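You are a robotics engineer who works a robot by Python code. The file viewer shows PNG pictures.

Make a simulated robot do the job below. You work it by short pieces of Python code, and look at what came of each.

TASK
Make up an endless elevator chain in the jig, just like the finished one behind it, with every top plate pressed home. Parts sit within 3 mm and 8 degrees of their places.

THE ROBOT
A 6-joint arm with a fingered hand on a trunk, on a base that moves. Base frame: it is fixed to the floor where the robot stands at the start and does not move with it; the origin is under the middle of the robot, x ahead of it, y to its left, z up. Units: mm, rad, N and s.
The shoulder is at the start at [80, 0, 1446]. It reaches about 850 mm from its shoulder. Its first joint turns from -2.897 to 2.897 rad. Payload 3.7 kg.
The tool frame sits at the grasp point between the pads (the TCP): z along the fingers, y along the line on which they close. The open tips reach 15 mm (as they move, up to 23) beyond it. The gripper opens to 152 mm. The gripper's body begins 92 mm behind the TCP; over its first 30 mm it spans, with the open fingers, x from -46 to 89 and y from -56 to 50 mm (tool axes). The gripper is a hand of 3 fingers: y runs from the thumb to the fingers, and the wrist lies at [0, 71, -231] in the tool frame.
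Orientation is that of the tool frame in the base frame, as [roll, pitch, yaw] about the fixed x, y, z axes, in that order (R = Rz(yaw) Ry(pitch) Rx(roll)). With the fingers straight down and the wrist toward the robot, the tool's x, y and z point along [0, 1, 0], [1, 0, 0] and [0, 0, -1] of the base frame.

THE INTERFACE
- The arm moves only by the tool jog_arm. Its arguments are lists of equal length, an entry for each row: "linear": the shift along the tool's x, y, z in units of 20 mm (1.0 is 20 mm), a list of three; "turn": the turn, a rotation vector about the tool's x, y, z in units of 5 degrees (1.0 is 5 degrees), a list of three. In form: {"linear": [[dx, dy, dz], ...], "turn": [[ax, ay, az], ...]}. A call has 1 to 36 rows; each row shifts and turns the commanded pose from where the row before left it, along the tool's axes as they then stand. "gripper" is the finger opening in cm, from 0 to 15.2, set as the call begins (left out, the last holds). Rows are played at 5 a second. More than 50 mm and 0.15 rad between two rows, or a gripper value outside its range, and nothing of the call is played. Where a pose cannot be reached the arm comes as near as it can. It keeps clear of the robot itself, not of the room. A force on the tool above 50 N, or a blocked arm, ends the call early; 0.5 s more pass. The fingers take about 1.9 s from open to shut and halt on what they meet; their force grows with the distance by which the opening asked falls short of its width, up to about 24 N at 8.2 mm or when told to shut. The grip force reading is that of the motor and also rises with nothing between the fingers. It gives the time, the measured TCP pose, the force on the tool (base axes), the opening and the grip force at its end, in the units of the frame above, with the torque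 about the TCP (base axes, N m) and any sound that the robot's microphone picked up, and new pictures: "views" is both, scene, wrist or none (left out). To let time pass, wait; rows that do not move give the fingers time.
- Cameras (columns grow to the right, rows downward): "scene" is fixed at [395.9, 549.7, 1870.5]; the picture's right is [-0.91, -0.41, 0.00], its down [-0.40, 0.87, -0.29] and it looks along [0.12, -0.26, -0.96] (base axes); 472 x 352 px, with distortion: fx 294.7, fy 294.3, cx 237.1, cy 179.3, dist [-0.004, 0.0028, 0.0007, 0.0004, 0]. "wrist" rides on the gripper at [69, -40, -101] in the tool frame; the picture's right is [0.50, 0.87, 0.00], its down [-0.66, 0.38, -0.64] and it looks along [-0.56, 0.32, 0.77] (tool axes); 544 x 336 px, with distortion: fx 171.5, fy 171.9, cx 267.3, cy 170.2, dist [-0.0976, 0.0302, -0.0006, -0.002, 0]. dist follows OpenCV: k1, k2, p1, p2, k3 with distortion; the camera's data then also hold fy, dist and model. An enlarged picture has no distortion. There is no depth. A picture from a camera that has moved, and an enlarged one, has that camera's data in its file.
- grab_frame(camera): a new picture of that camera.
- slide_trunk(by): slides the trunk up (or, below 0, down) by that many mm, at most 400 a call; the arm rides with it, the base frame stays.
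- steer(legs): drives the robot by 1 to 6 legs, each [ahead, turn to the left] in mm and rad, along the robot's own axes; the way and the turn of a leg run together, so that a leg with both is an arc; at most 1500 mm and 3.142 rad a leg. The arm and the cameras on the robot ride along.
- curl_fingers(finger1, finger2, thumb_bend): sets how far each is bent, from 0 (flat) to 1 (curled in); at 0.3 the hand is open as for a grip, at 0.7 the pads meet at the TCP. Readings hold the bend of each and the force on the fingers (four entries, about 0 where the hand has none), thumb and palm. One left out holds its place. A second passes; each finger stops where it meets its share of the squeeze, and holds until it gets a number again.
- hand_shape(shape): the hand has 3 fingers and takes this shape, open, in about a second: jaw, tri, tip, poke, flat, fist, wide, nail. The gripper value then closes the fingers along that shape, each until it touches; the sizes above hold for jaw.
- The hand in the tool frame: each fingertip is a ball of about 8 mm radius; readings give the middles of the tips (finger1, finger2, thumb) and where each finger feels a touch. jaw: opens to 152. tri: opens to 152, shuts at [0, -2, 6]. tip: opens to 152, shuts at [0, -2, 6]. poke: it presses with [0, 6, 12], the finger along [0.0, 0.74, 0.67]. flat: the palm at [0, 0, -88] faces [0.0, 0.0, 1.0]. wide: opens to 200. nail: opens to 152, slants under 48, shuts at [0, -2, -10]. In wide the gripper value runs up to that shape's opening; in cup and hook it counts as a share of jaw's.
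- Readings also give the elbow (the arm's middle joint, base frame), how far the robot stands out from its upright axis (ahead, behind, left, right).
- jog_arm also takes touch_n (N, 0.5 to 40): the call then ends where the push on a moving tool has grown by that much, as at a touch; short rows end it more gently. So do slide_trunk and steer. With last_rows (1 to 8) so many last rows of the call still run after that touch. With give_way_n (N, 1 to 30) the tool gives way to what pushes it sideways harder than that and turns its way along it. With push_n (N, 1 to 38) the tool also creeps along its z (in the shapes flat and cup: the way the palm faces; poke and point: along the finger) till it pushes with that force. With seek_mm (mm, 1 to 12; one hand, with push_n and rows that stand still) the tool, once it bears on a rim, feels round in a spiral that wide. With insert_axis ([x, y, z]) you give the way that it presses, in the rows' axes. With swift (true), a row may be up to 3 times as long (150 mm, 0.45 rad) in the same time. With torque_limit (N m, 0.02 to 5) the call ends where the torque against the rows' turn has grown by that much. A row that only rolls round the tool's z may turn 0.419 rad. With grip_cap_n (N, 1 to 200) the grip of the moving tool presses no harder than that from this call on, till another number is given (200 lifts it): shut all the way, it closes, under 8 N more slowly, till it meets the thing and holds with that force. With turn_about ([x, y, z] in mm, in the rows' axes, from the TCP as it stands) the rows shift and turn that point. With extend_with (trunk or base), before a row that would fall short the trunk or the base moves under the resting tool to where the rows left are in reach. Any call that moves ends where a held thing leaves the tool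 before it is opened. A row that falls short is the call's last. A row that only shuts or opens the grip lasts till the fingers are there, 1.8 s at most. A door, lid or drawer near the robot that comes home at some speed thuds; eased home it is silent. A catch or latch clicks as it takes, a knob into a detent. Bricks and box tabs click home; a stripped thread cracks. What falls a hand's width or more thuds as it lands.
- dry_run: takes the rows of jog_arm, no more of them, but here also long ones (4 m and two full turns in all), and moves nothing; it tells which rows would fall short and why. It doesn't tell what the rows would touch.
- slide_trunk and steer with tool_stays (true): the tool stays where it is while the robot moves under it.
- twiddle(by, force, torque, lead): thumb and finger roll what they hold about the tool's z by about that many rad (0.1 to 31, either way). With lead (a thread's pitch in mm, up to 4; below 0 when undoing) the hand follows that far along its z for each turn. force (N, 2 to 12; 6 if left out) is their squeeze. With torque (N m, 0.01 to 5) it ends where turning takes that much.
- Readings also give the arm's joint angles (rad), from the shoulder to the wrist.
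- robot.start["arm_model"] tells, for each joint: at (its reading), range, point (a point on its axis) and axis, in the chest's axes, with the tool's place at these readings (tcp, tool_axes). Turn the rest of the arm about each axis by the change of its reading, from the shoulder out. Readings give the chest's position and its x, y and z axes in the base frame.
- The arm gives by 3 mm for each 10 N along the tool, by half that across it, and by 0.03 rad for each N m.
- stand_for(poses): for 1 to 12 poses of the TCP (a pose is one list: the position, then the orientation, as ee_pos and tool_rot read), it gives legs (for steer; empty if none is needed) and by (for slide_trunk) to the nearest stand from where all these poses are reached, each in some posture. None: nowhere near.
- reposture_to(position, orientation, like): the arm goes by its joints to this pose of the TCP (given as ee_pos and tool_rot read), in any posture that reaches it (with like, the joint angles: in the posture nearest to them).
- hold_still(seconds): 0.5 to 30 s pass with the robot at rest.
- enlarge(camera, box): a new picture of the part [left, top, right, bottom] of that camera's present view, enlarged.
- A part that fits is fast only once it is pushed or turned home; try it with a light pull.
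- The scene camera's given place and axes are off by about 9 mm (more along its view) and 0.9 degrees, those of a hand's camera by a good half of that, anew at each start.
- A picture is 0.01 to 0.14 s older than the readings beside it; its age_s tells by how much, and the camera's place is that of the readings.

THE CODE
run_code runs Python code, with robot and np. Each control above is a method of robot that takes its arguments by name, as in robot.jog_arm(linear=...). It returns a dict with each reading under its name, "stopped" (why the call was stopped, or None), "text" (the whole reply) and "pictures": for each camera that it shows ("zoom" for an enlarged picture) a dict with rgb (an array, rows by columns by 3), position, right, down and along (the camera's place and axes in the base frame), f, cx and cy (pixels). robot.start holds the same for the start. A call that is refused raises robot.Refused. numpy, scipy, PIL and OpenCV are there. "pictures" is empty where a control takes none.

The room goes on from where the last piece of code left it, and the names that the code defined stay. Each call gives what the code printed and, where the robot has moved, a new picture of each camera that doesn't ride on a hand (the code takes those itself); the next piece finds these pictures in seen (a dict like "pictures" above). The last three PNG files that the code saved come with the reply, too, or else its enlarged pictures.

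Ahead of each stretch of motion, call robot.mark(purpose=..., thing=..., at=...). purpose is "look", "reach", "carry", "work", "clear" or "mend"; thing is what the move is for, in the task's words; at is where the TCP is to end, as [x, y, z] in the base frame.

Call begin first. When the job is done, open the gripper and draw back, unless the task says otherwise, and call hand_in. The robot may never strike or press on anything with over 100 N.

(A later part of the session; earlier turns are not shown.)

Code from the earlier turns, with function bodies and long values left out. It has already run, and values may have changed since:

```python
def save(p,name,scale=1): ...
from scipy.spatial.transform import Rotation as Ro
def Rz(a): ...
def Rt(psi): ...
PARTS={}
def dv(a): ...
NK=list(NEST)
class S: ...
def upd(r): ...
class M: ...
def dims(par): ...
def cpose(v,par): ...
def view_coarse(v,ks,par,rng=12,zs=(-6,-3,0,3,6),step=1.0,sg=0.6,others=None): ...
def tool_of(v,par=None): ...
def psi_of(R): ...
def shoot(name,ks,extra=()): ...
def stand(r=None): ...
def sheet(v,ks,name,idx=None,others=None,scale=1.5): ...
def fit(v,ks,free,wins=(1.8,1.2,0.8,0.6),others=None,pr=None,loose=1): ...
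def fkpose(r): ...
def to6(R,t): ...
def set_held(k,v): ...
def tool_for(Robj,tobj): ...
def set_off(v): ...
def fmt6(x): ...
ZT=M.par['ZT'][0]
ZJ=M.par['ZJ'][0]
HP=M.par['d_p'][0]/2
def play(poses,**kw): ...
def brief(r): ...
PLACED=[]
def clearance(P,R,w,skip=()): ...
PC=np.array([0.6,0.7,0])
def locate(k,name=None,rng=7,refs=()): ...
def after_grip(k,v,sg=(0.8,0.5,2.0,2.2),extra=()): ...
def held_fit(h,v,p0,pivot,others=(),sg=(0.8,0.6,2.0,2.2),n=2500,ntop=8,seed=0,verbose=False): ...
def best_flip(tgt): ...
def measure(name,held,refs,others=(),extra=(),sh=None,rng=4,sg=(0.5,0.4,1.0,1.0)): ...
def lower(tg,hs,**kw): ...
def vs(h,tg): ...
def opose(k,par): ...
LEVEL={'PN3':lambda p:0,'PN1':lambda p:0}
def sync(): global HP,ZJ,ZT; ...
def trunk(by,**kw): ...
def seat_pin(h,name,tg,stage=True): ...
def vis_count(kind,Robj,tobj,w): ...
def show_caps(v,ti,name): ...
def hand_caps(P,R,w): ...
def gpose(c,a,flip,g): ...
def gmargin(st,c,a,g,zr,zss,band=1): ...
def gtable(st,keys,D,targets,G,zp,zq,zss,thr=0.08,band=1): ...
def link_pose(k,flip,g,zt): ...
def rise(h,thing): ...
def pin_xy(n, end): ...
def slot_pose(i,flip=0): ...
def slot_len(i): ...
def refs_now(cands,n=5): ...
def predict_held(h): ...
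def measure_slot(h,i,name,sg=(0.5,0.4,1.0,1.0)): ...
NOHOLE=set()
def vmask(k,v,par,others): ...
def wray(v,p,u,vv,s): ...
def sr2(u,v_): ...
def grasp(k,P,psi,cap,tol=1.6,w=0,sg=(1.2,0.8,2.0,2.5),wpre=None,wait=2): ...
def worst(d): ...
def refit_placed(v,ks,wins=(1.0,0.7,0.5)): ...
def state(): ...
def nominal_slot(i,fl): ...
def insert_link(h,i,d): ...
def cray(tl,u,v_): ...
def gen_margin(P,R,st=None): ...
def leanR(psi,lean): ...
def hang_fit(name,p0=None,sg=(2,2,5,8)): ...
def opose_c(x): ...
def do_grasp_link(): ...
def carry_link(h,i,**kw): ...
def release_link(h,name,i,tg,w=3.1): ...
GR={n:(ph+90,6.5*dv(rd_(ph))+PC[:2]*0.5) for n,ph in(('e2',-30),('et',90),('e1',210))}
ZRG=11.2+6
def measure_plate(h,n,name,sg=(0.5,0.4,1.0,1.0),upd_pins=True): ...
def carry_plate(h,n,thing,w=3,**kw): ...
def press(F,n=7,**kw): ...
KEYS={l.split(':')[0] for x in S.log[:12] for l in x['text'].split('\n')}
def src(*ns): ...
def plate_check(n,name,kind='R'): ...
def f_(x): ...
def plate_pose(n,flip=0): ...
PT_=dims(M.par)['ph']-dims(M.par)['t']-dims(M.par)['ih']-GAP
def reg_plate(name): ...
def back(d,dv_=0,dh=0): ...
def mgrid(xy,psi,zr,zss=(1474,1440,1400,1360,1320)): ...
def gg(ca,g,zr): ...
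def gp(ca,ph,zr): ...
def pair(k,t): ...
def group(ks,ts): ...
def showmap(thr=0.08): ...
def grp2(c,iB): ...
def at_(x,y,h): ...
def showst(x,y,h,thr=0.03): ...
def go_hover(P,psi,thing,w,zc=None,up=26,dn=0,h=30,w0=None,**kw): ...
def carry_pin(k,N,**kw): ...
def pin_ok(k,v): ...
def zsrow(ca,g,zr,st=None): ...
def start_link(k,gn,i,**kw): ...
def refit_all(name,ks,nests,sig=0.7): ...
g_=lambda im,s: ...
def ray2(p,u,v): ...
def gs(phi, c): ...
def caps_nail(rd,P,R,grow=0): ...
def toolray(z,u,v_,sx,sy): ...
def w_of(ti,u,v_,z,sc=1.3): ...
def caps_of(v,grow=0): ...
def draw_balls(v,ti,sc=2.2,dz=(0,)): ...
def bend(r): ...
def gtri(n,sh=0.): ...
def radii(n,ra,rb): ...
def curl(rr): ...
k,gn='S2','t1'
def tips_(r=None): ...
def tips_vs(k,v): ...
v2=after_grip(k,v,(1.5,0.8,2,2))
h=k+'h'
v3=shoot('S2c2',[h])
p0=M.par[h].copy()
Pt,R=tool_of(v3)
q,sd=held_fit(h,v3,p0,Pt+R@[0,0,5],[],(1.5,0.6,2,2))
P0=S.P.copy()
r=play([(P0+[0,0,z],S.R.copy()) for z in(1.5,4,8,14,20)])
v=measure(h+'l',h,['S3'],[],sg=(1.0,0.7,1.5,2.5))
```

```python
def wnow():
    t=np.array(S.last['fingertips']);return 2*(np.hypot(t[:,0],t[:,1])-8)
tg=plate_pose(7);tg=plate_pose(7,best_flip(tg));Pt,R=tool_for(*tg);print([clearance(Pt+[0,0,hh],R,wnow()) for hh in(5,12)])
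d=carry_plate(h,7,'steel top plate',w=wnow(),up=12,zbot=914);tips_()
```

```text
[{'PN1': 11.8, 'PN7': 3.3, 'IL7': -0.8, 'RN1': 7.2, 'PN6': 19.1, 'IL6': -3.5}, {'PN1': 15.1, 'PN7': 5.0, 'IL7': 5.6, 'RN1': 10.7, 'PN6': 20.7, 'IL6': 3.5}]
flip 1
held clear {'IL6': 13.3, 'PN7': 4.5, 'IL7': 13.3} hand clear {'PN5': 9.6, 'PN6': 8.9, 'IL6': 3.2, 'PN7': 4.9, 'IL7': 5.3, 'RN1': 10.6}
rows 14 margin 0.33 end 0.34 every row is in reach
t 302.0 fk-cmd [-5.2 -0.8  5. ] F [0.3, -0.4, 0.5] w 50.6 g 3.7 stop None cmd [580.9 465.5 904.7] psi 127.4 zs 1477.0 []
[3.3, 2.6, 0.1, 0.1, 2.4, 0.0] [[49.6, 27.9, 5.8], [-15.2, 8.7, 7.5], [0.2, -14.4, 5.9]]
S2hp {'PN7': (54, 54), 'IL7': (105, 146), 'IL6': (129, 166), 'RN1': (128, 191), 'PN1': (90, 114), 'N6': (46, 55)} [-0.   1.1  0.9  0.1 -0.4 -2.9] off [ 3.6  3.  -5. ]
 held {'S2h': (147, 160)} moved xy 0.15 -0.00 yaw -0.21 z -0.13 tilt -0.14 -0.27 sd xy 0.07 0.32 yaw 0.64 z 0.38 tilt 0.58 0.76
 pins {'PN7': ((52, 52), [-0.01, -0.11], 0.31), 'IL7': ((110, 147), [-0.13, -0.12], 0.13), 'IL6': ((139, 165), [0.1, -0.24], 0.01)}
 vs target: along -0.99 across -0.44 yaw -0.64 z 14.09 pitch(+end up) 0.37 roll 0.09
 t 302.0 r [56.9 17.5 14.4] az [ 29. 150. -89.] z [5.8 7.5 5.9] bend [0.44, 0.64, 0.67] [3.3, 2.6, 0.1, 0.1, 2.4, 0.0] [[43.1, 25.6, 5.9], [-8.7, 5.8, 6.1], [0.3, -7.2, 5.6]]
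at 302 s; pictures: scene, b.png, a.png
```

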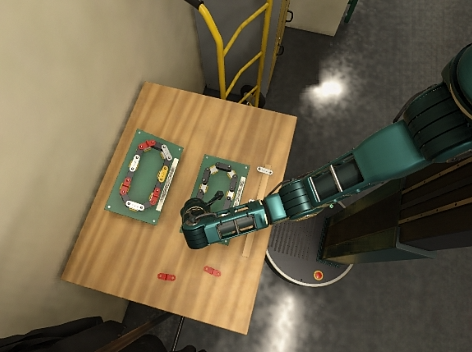

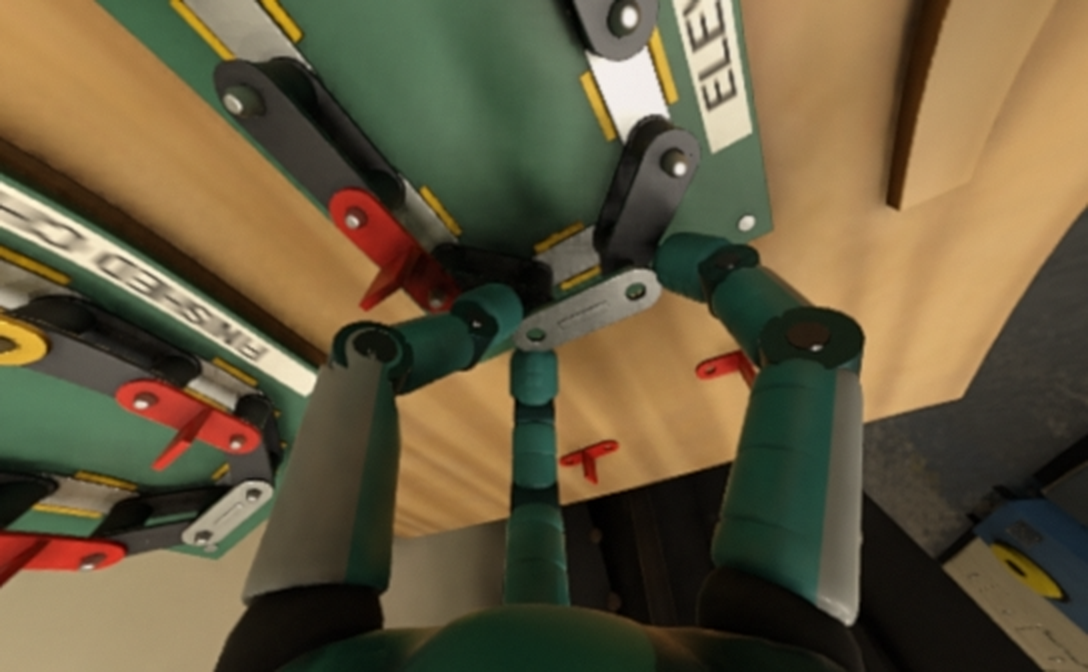

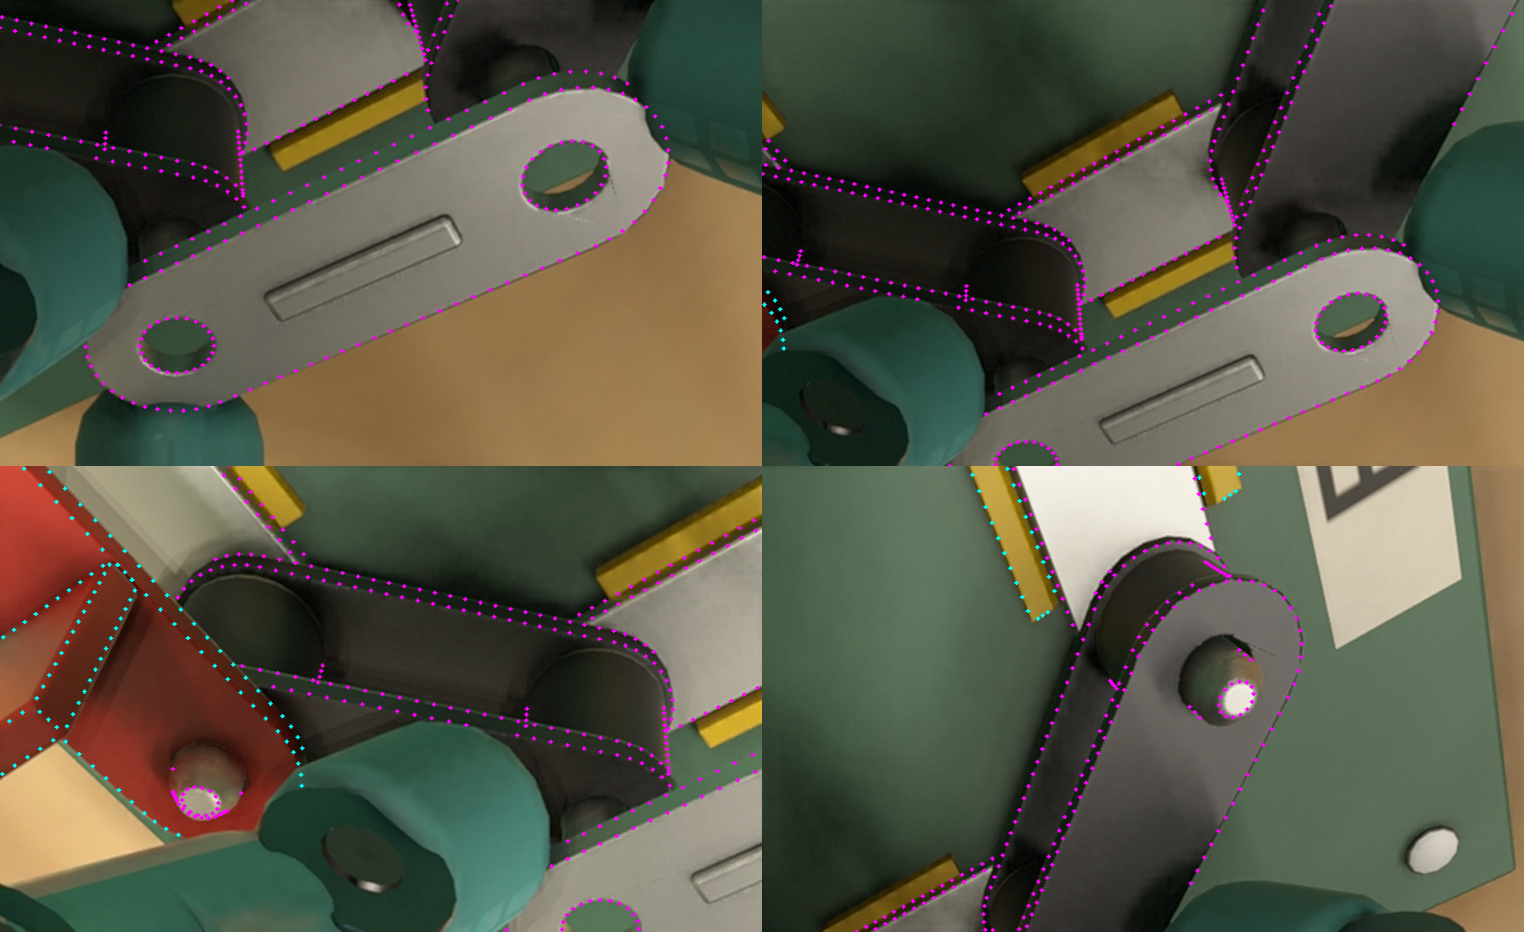

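```python
n=7;tg=plate_pose(n,S.fl)
r=lower(tg,(PT_+4.5,PT_+2.2,PT_+0.7),touch_n=2.5);v=measure_plate(h,n,h+'s',sg=(0.5,0.4,1,1));tg=plate_pose(n,S.fl);d=vs(h,tg);tips_()
if not r['stopped'] and worst(d)<1.6:
    r=lower(tg,(d[3]-0.8,PT_-1.4,PT_-2.4),touch_n=2.5);v=measure_plate(h,n,h+'t',sg=(0.5,0.4,1,1));tg=plate_pose(n,S.fl);d=vs(h,tg);tips_()
sheet(v,v['oth'],'a.png',[0],scale=2.2)
```

```text
t 303.4 fk-cmd [0. 0. 0.] F [-0.2, 0.2, -0.8] w 50.7 g 3.6 stop stopped in row 3: the force on the tool changed by as much as was asked; the commanded pose now lies on the row's line, as far along as the tool got cmd [577.3 465.8 903.6] psi 128.0 zs 1477.0 []
S2hs {'PN7': (52, 52), 'IL7': (100, 133), 'IL6': (152, 187), 'RN1': (130, 185), 'PN1': (77, 98), 'N6': (47, 47)} [ 0.6 -0.4 -0.2 -1.4  0.9 -1. ] off [-1.6  2.1 -0.1]
 held {'S2h': (151, 162)} moved xy 0.23 -0.19 yaw 0.10 z -0.08 tilt 2.28 0.98 sd xy 0.07 0.29 yaw 0.58 z 0.36 tilt 0.59 0.71
 pins {'PN7': ((52, 52), [0.01, -0.07], 0.22), 'IL7': ((99, 126), [-0.02, -0.07], 0.09), 'IL6': ((150, 185), [-0.04, -0.11], -0.0)}
 vs target: along 0.89 across 0.27 yaw -0.21 z 8.25 pitch(+end up) -0.87 roll 2.25
 t 303.4 r [56.9 17.5 14.9] az [ 29. 150. -87.] z [5.8 7.5 7.4] bend [0.45, 0.64, 0.67] [3.2, 2.4, 0.0, 0.1, 2.2, 0.0] [[43.1, 26.1, 6.4], [-8.4, 6.3, 7.8], [-0.5, -8.2, 7.3]]
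at 303 s; pictures: scene, a.png
```

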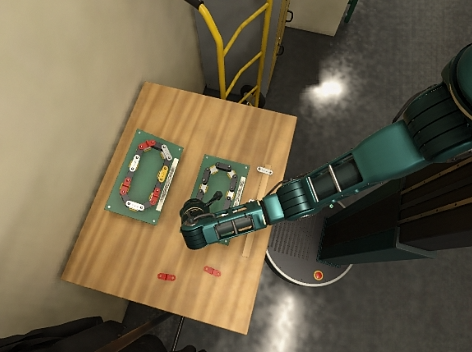

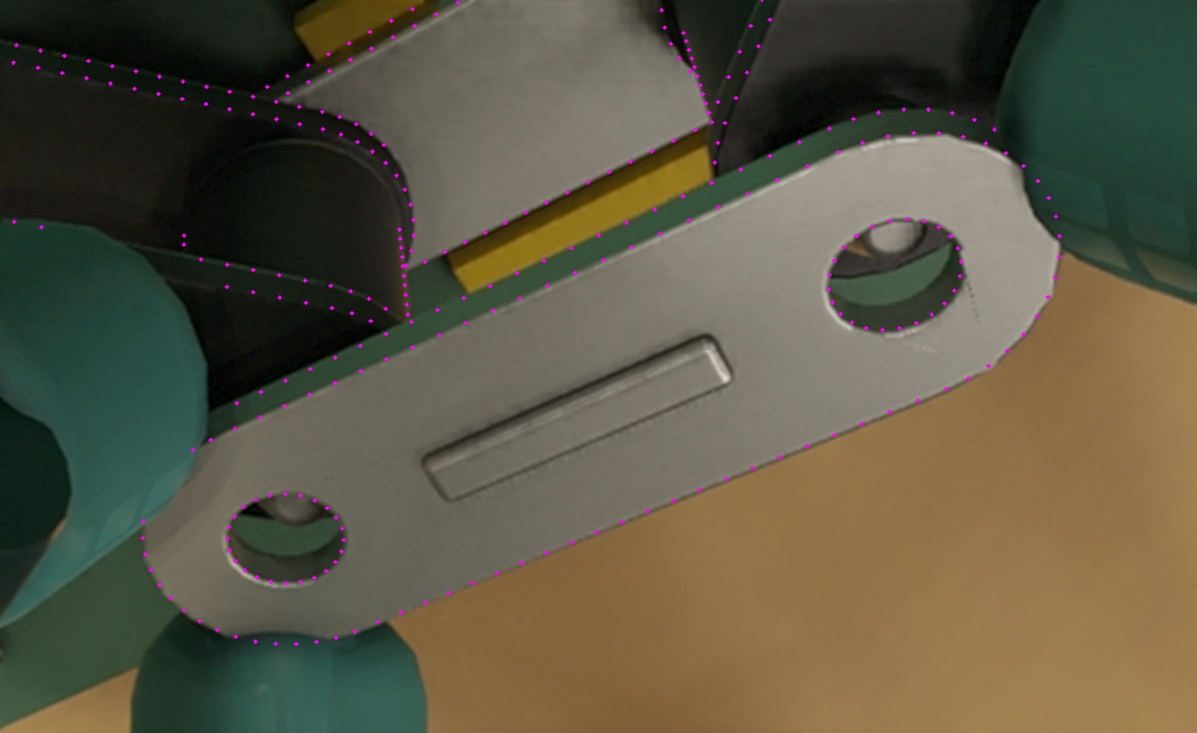

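```python
r=lower(tg,(d[3]-0.7,PT_-0.8,PT_-1.8,PT_-2.6),touch_n=3.5);v=measure_plate(h,n,h+'t',sg=(0.5,0.4,1,1.5));tg=plate_pose(n,S.fl);d=vs(h,tg);tips_()
sheet(v,v['oth'],'a.png',[0],scale=2.2)
```

```text
t 304.7 fk-cmd [0. 0. 0.] F [0.3, -0.3, 0.9] w 52.1 g 2.3 stop stopped in row 4: the force on the tool changed by as much as was asked; the commanded pose now lies on the row's line, as far along as the tool got cmd [576.9 465.5 904.6] psi 128.2 zs 1477.0 []
S2ht {'PN7': (48, 51), 'IL7': (104, 133), 'IL6': (130, 154), 'RN1': (127, 185), 'PN1': (82, 97), 'N6': (51, 51)} [ 1.4 -0.2 -0.6 -1.6  1.8  0.1] off [-1.   2.   0.6]
 held {'S2h': (158, 167)} moved xy -0.51 -0.53 yaw -0.83 z 0.14 tilt -1.53 -1.04 sd xy 0.06 0.25 yaw 0.56 z 0.33 tilt 0.53 0.69
 pins {'PN7': ((50, 51), [0.01, -0.06], 0.1), 'IL7': ((104, 125), [-0.03, -0.05], 0.09), 'IL6': ((122, 151), [-0.07, -0.05], -0.05)}
 vs target: along -0.74 across -0.55 yaw -0.86 z 8.36 pitch(+end up) 0.80 roll -1.88
 t 304.7 r [57.4 18.2 15.8] az [ 30. 152. -87.] z [5.4 7.  6.3] bend [0.44, 0.65, 0.66] [2.6, 1.5, 0.0, 0.1, 0.9, 0.1] [[48.2, 26.2, 10.3], [-8.1, 5.1, 7.2], [0.2, -8.7, 6.7]]
at 305 s; pictures: scene, a.png
```

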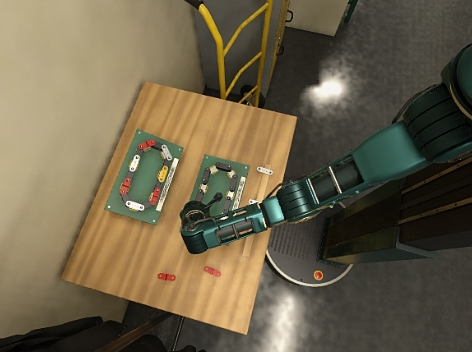

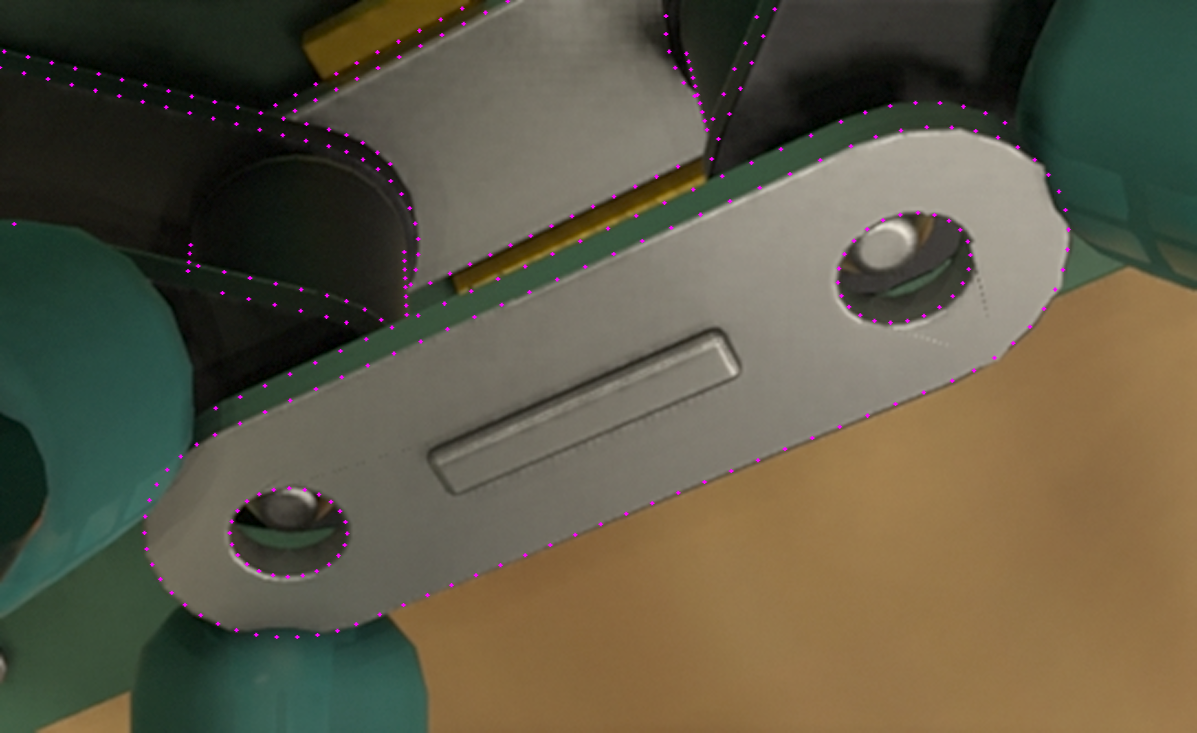

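```python
def pin_vs_hole(v,h,uvs,sc,ti=0):
    Rc,oc=cpose(v,M.par);tl=v['tiles'][ti];Ro_,to=opose(h,M.par);zt=ZJ+dims(M.par)['ph'];out=[]
    for u,v_ in uvs:
        d_=Rc@np.array([((u+.5)/sc-.5-tl['cx'])/tl['f'],((v_+.5)/sc-.5-tl['cy'])/tl['f'],1]);W=oc+d_*(zt-oc[2])/d_[2];p=(W-to)@Ro_;out.append(W)
        print(' pin at',W[:2].round(2),'in plate frame',p.round(2),'off hole',np.round([p[0]-np.sign(p[0])*HP,p[1]],2))
    print(' span',np.linalg.norm(out[0]-out[1]).round(2),'model pins',pin_xy(n,1).round(2),pin_xy(n,-1).round(2));return out
W=pin_vs_hole(v,h,[(888,243),(290,506)],2.2)
print(S.last['finger forces'],S.last['contact_force'])
```

```text
pin at [537.12 458.34] in plate frame [-20.36   0.51  -0.89] off hole [0.27 0.51]
 pin at [578.09 464.76] in plate frame [21.1   1.16 -1.47] off hole [0.47 1.16]
 span 41.48 model pins [578.36 464.55] [537.58 458.17]
[2.6, 1.5, 0.0, 0.1, 0.9, 0.1] [0.3, -0.3, 0.9]
at 305 s; pictures: none, as the robot has not moved
```

```python
r=lower(tg,(7.6,6.9));v=measure_plate(h,n,h+'u',sg=(0.5,0.4,1,1.5));tg=plate_pose(n,S.fl);d=vs(h,tg);tips_()
sheet(v,v['oth'],'a.png',[0],scale=2.2)
```

```text
t 305.6 fk-cmd [-1.4 -0.5 -0. ] F [-0.7, -0.6, 2.0] w 51.7 g 4.5 stop None cmd [577.6 466.3 902.8] psi 129.0 zs 1477.1 []
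S2hu {'PN7': (52, 52), 'IL7': (100, 129), 'IL6': (150, 184), 'RN1': (127, 186), 'PN1': (87, 101), 'N6': (46, 46)} [ 0.3  1.3 -0.1 -1.3  0.4 -0.7] off [-0.9  2.5 -0.6]
 held {'S2h': (154, 164)} moved xy -0.67 0.29 yaw 0.40 z -0.06 tilt 2.38 1.33 sd xy 0.07 0.29 yaw 0.57 z 0.36 tilt 0.60 0.72
 pins {'PN7': ((52, 52), [-0.01, 0.04], 0.08), 'IL7': ((106, 124), [-0.04, 0.02], 0.03), 'IL6': ((153, 183), [-0.0, 0.0], 0.03)}
 vs target: along -0.72 across -0.14 yaw 0.26 z 8.03 pitch(+end up) -0.85 roll 2.45
 t 305.6 r [57.4 17.1 15.4] az [ 30. 150. -89.] z [5.4 8.  7.4] bend [0.44, 0.65, 0.68] [3.9, 2.0, 0.1, 0.0, 2.8, 0.1] [[50.1, 25.7, 11.0], [-8.1, 5.5, 6.3], [0.9, -9.7, 10.0]]
at 306 s; pictures: scene, a.png
```

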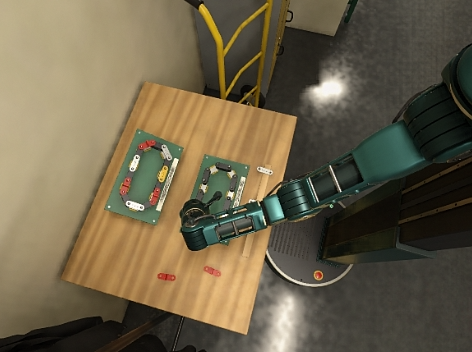

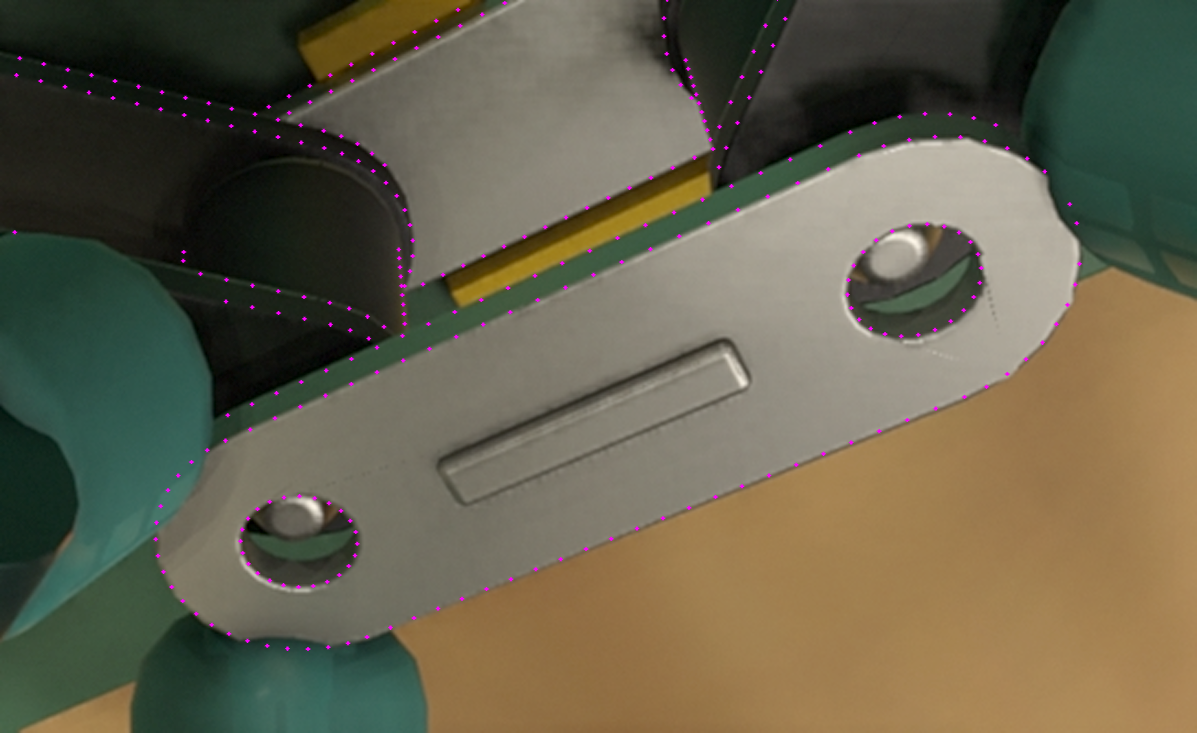

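```python
W=pin_vs_hole(v,h,[(896,254),(297,514)],2.2)
robot.mark(purpose='clear',thing='steel top plate',at=(S.P+[0,0,10]).tolist())
r=curl(radii(gn,23,64));S.held=None
def plate_check(n,name,z0=0.,sg=(0.5,0.9,0.7,1.2)):
    tg=plate_pose(n,S.fl);p0=to6(*tg);p0[3]+=z0;LEVEL.pop(name,None);M.par[name]=p0.copy();NOHOLE.add(name)
    pk=['PN%d'%n];lk=[k for k in('IL%d'%n,'IL%d'%((n-2)%7+1)) if k in PLACED]
    if name not in PLACED: PLACED.append(name)
    refs=refs_now(NK+[k for k in PLACED if k not in pk+lk+[name] and k[0]!='I'],3)
    v=shoot(name+'r',[name]+pk+lk+refs);oth=list(dict.fromkeys([name]+refs+PLACED));nv='v_'+v['name']
    d=view_coarse(v,refs+pk+lk,M.par,3,(-2,-1,0,1,2),sg=0.4,others=oth);M.par[nv][:3]-=d
    q=fit(v,refs+pk+lk,[nv],wins=(1.2,0.8,0.6),loose=2,others=oth)[0];set_off(v);print(q,'off',S.off.round(1))
    q2,sd=held_fit(name,v,p0,tg[1],[o for o in oth if o!=name],sg,n=1500);print(q2,fmt6(sd[name]));d=vs(name,tg);v['oth']=oth
    return v,d
v,d=plate_check(7,'SN7',2.0,(0.5,1.5,0.7,2.0));sheet(v,v['oth'],'a.png',[0],scale=2.2)
```

```text
pin at [537.22 458.34] in plate frame [-20.23   0.39  -1.18] off hole [0.4  0.39]
 pin at [577.89 464.68] in plate frame [20.92  0.15 -0.57] off hole [0.28 0.15]
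 span 41.16 model pins [578.35 464.62] [537.58 458.19]
t 306.6 fk-cmd [-0.9 -0.8 -1. ] F [0.4, -0.1, 0.3] w 64.6 g 0.1 stop None cmd [577.6 466.3 902.8] psi 129.0 zs 1477.0 []
 r [65.3 22.2 23.6] z [5.9 6.5 5.8] bend [0.4, 0.62, 0.62] [0.0, 0.0, 0.0, 0.0, 0.1, 0.0] None
{'RN1': (124, 173), 'N6': (46, 46), 'PN1': (67, 81), 'PN7': (80, 100), 'IL7': (89, 116), 'IL6': (149, 180)} off [-1.2  2.2  0.4]
{'SN7': (121, 122)} xy 0.09 0.33 yaw 0.74 z 0.45 tilt 0.63 0.90
 vs target: along 0.30 across -0.21 yaw 0.65 z 1.23 pitch(+end up) -0.92 roll 0.26
at 307 s; pictures: scene, a.png
```

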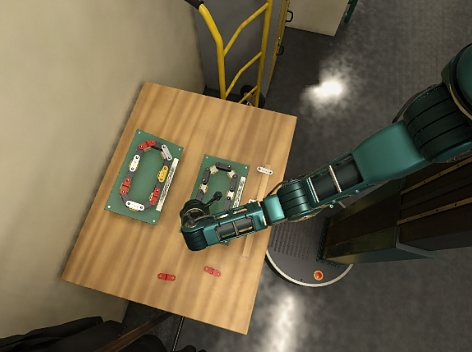

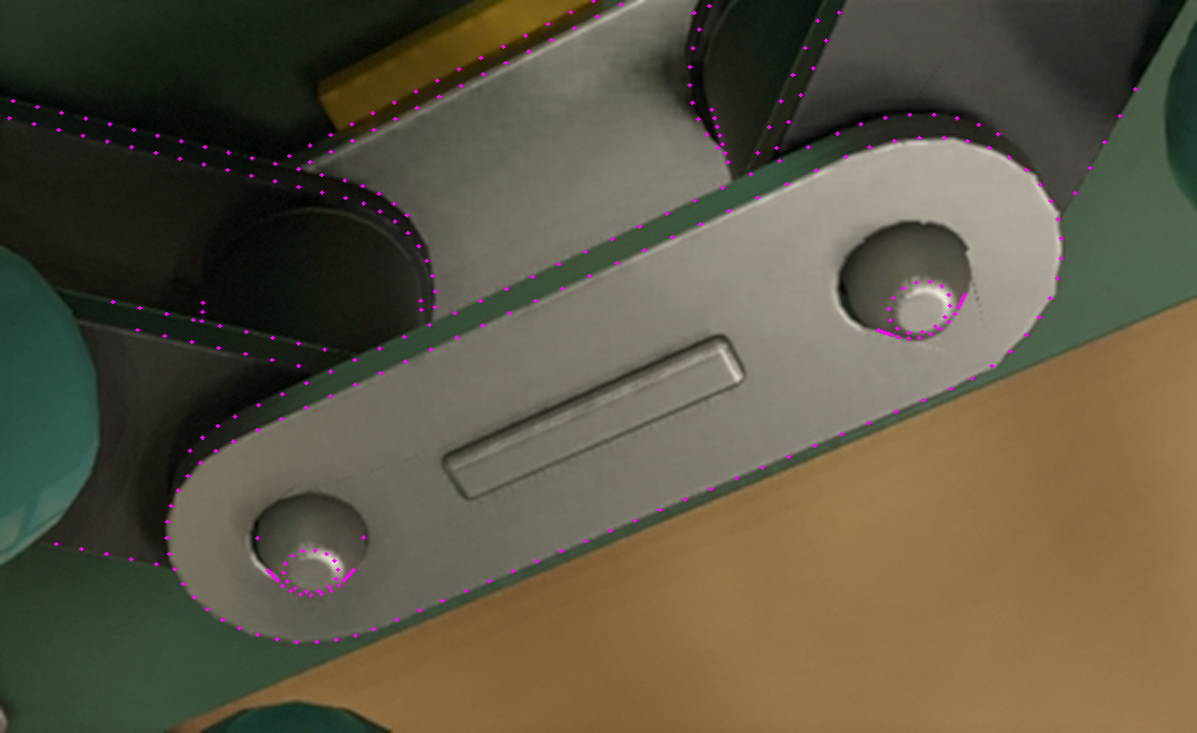

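```python
def to_press(name,thing,psi=None):
    Pt=S.P-S.off;psi=psi_of(S.R)-S.dpsi if psi is None else psi;c=M.par[name][:2];zt=M.par[name][3]+2.7
    Pe=np.r_[c-(Rt(psi)@PC)[:2],zt+18.0];zu=ZJ+36.9+24
    print(clearance(Pe-[0,0,6],Rt(psi),0,[name]),clearance(np.r_[Pt[:2],zu],Rt(psi),wnow(),[name]))
    robot.mark(purpose='reach',thing=thing,at=(Pe+S.off-[0,0,4]).tolist())
    P0=S.P.copy();R0=S.R.copy();R1=Rz(S.dpsi)@Rt(psi);w=Ro.from_matrix(R1@R0.T).as_rotvec();dz=zu-Pt[2]
    r=play([(P0+[0,0,dz*t],Ro.from_rotvec(w*t*t).as_matrix()@R0) for t in(0.25,0.65,1.0)])
    P0=S.P.copy();P1=Pe+S.off;ts=np.arange(1,9)/8;e=lambda t:t*t*(3-2*t)
    r=play([(np.r_[P0[:2]+(P1-P0)[:2]*e(min(1,t*1.3)),P0[2]+(P1[2]-P0[2])*e(np.clip((t-0.6)/0.4,0,1))],R1) for t in ts],gripper=0,grip_cap_n=18);brief(r);tips_()
    n=int(name[-1]);lk=['IL%d'%n,'IL%d'%((n-2)%7+1)];v=measure(name+'q',None,[name,'PN%d'%n]+lk+refs_now(NK,2),PLACED);Pt,R=tool_of(v)
    m=np.array(S.last['fingertips']).mean(0);Ro_,to=opose(name,M.par);print(' tips mean in plate frame',((Pt+R@m-to)@Ro_).round(1));return v
v=to_press('SN7','steel top plate');sheet(v,v['oth'],'a.png',[0],scale=2)
```

```text
{'PN7': 0.7, 'IL7': 4.6, 'RN1': 23.2, 'IL6': 3.5} {'PN1': 15.6, 'PN7': 17.8, 'IL7': 17.9, 'RN1': 15.2, 'PN6': 23.7, 'IL6': 18.6}
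t 309.7 fk-cmd [ 1.6 -0.   0.6] F [-0.8, 0.1, -0.4] w 10.2 g 0.0 stop None cmd [558.  463.3 911.1] psi 129.0 zs 1478.4 []
 t 309.7 r [41.6  7.5  7.3] az [ 31. 145. -92.] z [5.8 8.6 8.7] bend [0.53, 0.69, 0.7] [0.1, 0.0, 0.0, 0.1, 0.0, 0.0] None
SN7q {'SN7': (45, 59), 'PN7': (62, 69), 'IL7': (103, 118), 'IL6': (107, 123), 'N6': (58, 58), 'N7': (18, 18)} [ 1.2  0.6 -0.3  0.9  2.9 -0.6] off [-1.3  1.9  0.9]
 tips mean in plate frame [-10.7   0.5  12.3]
at 310 s; pictures: scene, a.png
```

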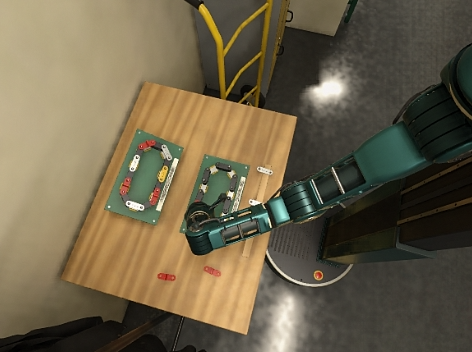

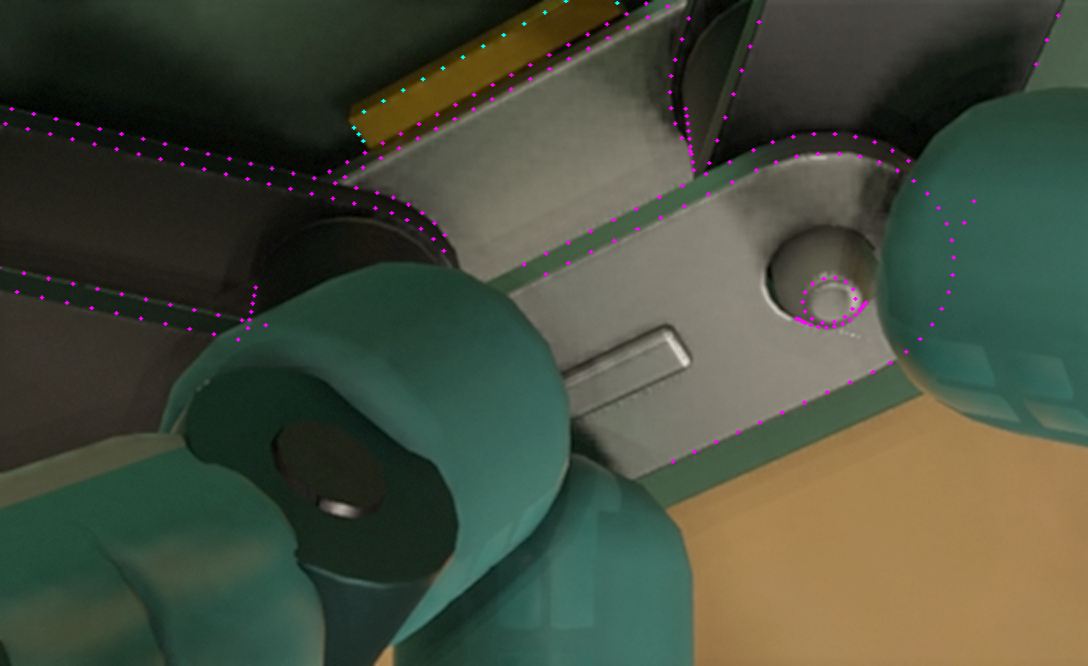

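```python
r=upd(robot.hold_still(seconds=0.5));brief(r);tips_()
v=measure('SN7q',None,['SN7','PN7','IL7','IL6']+refs_now(NK,2),PLACED);sheet(v,v['oth'],'a.png',[0,1,2,3],scale=1.5)
```

```text
t 310.7 fk-cmd [ 0.4 -1.1  0.2] F [-0.3, 0.2, 1.4] w 1.6 g 2.2 stop None cmd [558.  463.3 911.1] psi 129.0 zs 1478.4 []
 t 310.7 r [26.5  7.5  7.3] az [ 30. 145. -92.] z [7.2 8.6 8.7] bend [0.61, 0.69, 0.7] [1.3, 0.0, 0.1, 0.0, 0.0, 0.1] [[19.3, 12.7, 16.3], None, None]
SN7qx {'SN7': (35, 36), 'PN7': (37, 38), 'IL7': (106, 119), 'IL6': (112, 124), 'N6': (58, 58), 'N7': (17, 18)} [ 1.1  0.8 -0.5  0.2  1.7 -0. ] off [-1.1  1.9  0.9]
at 311 s; pictures: scene, a.png
```

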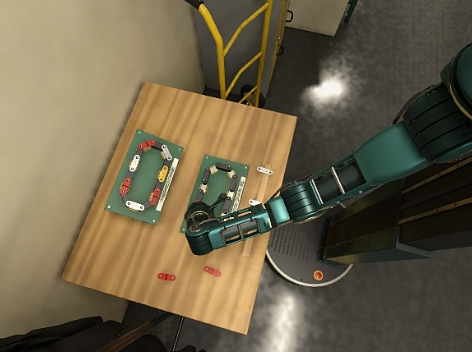

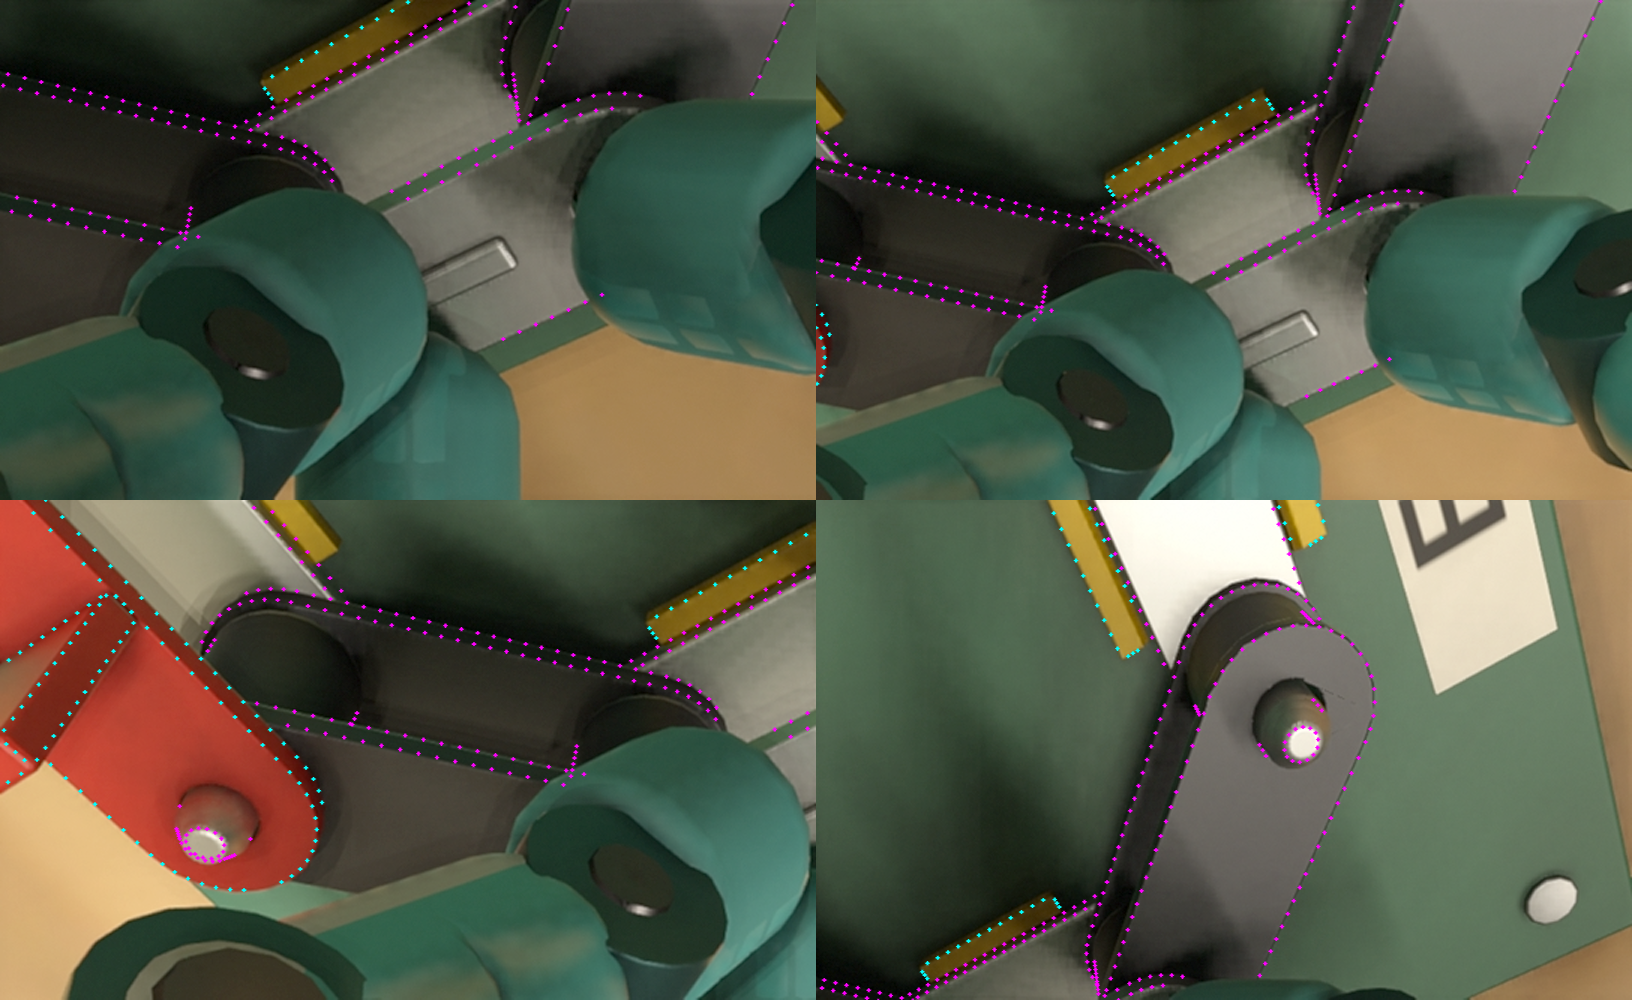

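```python
robot.mark(purpose='work',thing='steel top plate',at=(S.P-[0,0,5]).tolist())
P0=S.P.copy();r=play([(P0+[0,0,z],S.R.copy()) for z in(3,5,5,5,4)]);brief(r);tips_()
v=measure('SN7q',None,['SN7','PN7','IL7','IL6']+refs_now(NK,2),PLACED);Pt,R=tool_of(v);Ro_,to=opose('SN7',M.par);print(((Pt+np.array(S.last['fingertips'])@R.T-to)@Ro_).round(1))
```

```text
t 312.2 fk-cmd [ 1.4 -0.2  1.3] F [0.0, -0.2, -0.3] w 0.0 g 0.1 stop None cmd [558.  463.3 915.1] psi 129.0 zs 1478.4 []
 t 312.2 r [11.7  8.8  8. ] az [ 30. 157. -88.] z [5.5 8.5 6.8] bend [0.68, 0.69, 0.7] [0.0, 0.0, 0.0, 0.0, 0.1, 0.0] None
SN7qxx {'SN7': (41, 47), 'PN7': (35, 40), 'IL7': (100, 126), 'IL6': (108, 128), 'N6': (47, 57), 'N7': (11, 18)} [ 0.8  0.2 -1.1 -2.3 -0.6  3.3] off [-1.   2.1  1.2]
[[-11.2   0.   18.1]
 [  5.9   6.8  15.4]
 [  4.2  -7.2  17.2]]
at 312 s; pictures: scene, 1328_zoom.png, 1329_zoom.png, 1330_zoom.png
```

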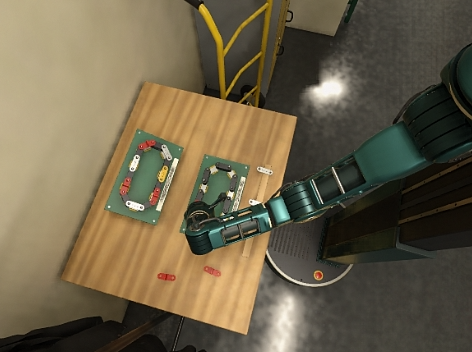

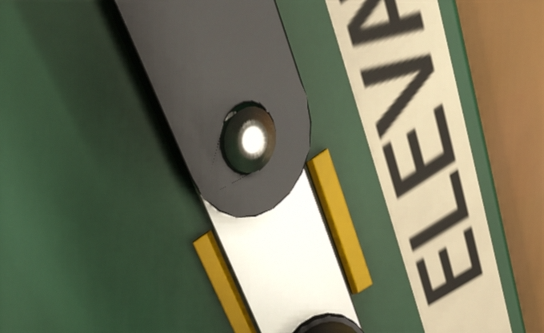

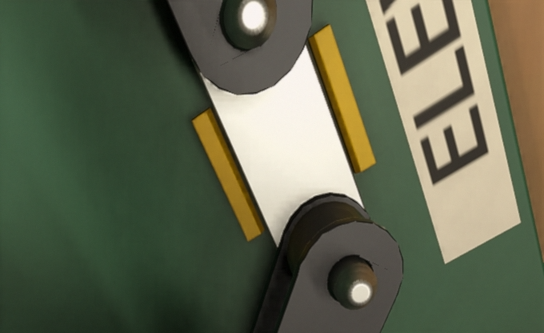

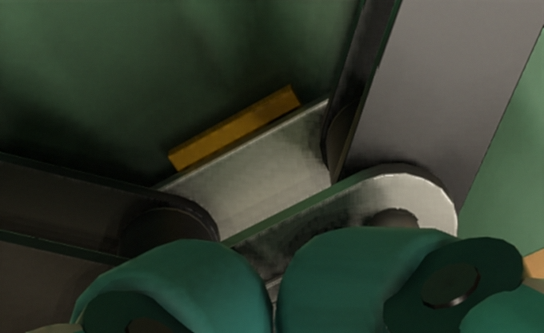

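```python
KEYS=set(KEYS)|{'mean force'}
r=press(22,n=10);tips_()
v=measure('SN7p',None,['PN7','IL7','IL6']+refs_now(NK,2),PLACED);sheet(v,v['oth'],'a.png',[0],scale=2)
```

```text
dz -9.9 {'clock': 314.5, 'contact_force': [-3.4, -0.5, 22.7], 'mean force': [-1.47, -0.12, 16.39], 'moment': [0.04, -0.08, 0.03], 'finger forces': [0.1, 0.0, 0.0, 0.0, 0.0, 0.0], 'fingertips': [[6.9, 3.4, 5.1], [-5.1, 3.2, 6.3], [-0.3, -6.1, 7.0]], 'touch': None, 'stopped': None} ['heard: snap']
 t 314.5 r [7.7 6.  6.1] az [ 26. 148. -93.] z [5.1 6.3 7. ] bend [0.71, 0.71, 0.7] [0.1, 0.0, 0.0, 0.0, 0.0, 0.0] None
SN7p {'PN7': (37, 38), 'IL7': (83, 124), 'IL6': (107, 128), 'N6': (29, 58), 'N1': (0, 18)} [ 0.1 -0.3 -0.4  2.1 -1.7  3.8] off [-0.3  1.   0.9]
at 315 s; pictures: scene, a.png
```

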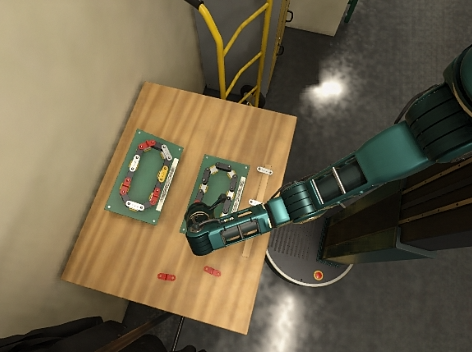

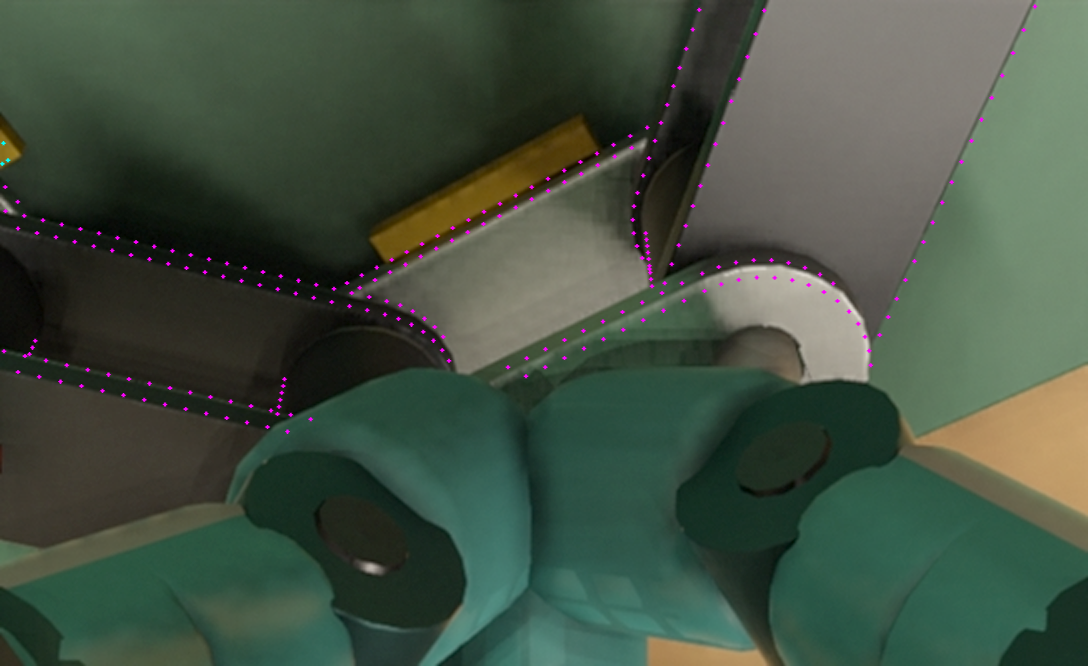

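```python
def lift_off(thing,dzs=(5,12,22,32),**kw):
    robot.mark(purpose='clear',thing=thing,at=(S.P+[0,0,dzs[-1]-9]).tolist())
    r=play([(S.P+[0,0,z],S.R.copy()) for z in dzs],**kw);S.P,S.R=fkpose(r);brief(r);return r
r=lift_off('steel top plate',(5,12,22,34,44),gripper=2.0);tips_()
v,d=plate_check(7,'SN7',0.0,(0.5,0.9,0.7,1.5));sheet(v,v['oth'],'a.png',[0],scale=2.2)
```

```text
t 316.0 fk-cmd [0. 0. 0.] F [0.2, -0.4, 0.6] w 19.5 g 0.0 stop None cmd [558.3 462.7 941.1] psi 129.1 zs 1477.8 []
 t 316.0 r [18.1 18.3 18.9] az [ 28. 150. -91.] z [6.2 5.8 6.2] bend [0.65, 0.65, 0.65] [0.0, 0.0, 0.0, 0.0, 0.1, 0.0] None
{'RN1': (163, 204), 'N6': (38, 59), 'PN1': (72, 114), 'PN7': (41, 54), 'IL7': (62, 113), 'IL6': (86, 117)} off [-1.3  1.3  0.9]
{'SN7': (94, 96)} xy 0.14 0.61 yaw 0.84 z 1.19 tilt 1.07 1.66
 vs target: along 0.26 across -0.75 yaw -0.30 z 1.21 pitch(+end up) 0.34 roll -0.40
at 316 s; pictures: scene, a.png
```

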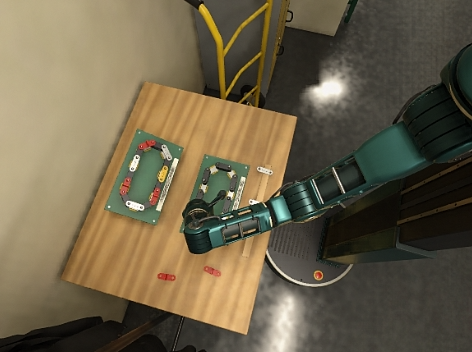

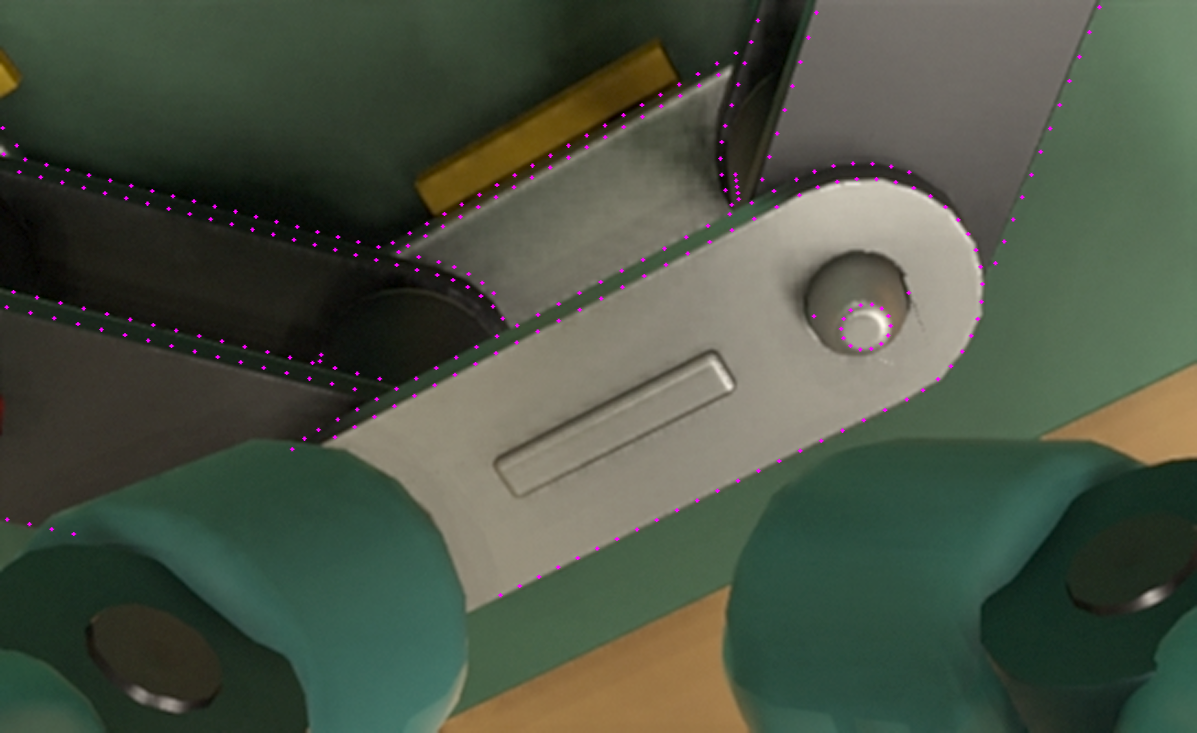

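```python
M.par['SN7'][:3]=M.par['PN7'][:3];reg_plate('SN7');sync()
k,gn='R3','e1';m,f,zs,psi=gmargin(stand(),*PARTS[k],GR[gn],(869,905),(stand()[3],));S.job=(k,gn,6,f);print(S.job,m,np.degrees(psi))
r=go_hover(*link_pose(k,f,GR[gn],ZT+ZRG),'red flight plate',2.0,up=0,h=36)
if r: v,g=locate(k);sheet(v,v['oth'],'a.png',scale=1.4);print(g)
```

```text
('R3', 'e1', 6, 0) 0.34 212.35256303459104
clear {}
rows 16 margin 0.34 end 0.34 every row is in reach
t 319.7 fk-cmd [-0.3 -0.5 -0.6] F [0.8, 0.5, 0.5] w 19.5 g 0.1 stop None cmd [473.8 577.4 905.2] psi -147.7 zs 1477.8 []
R3a {'R3': (163, 183)} moved [1.  0.1] 0.2 view [-0.   0.  -0.3 -0.5 -0.1 -0. ] off [-0.6  2.3  1.5] 0.01
0.8907103825136612
at 320 s; pictures: scene, b.png, a.png
```

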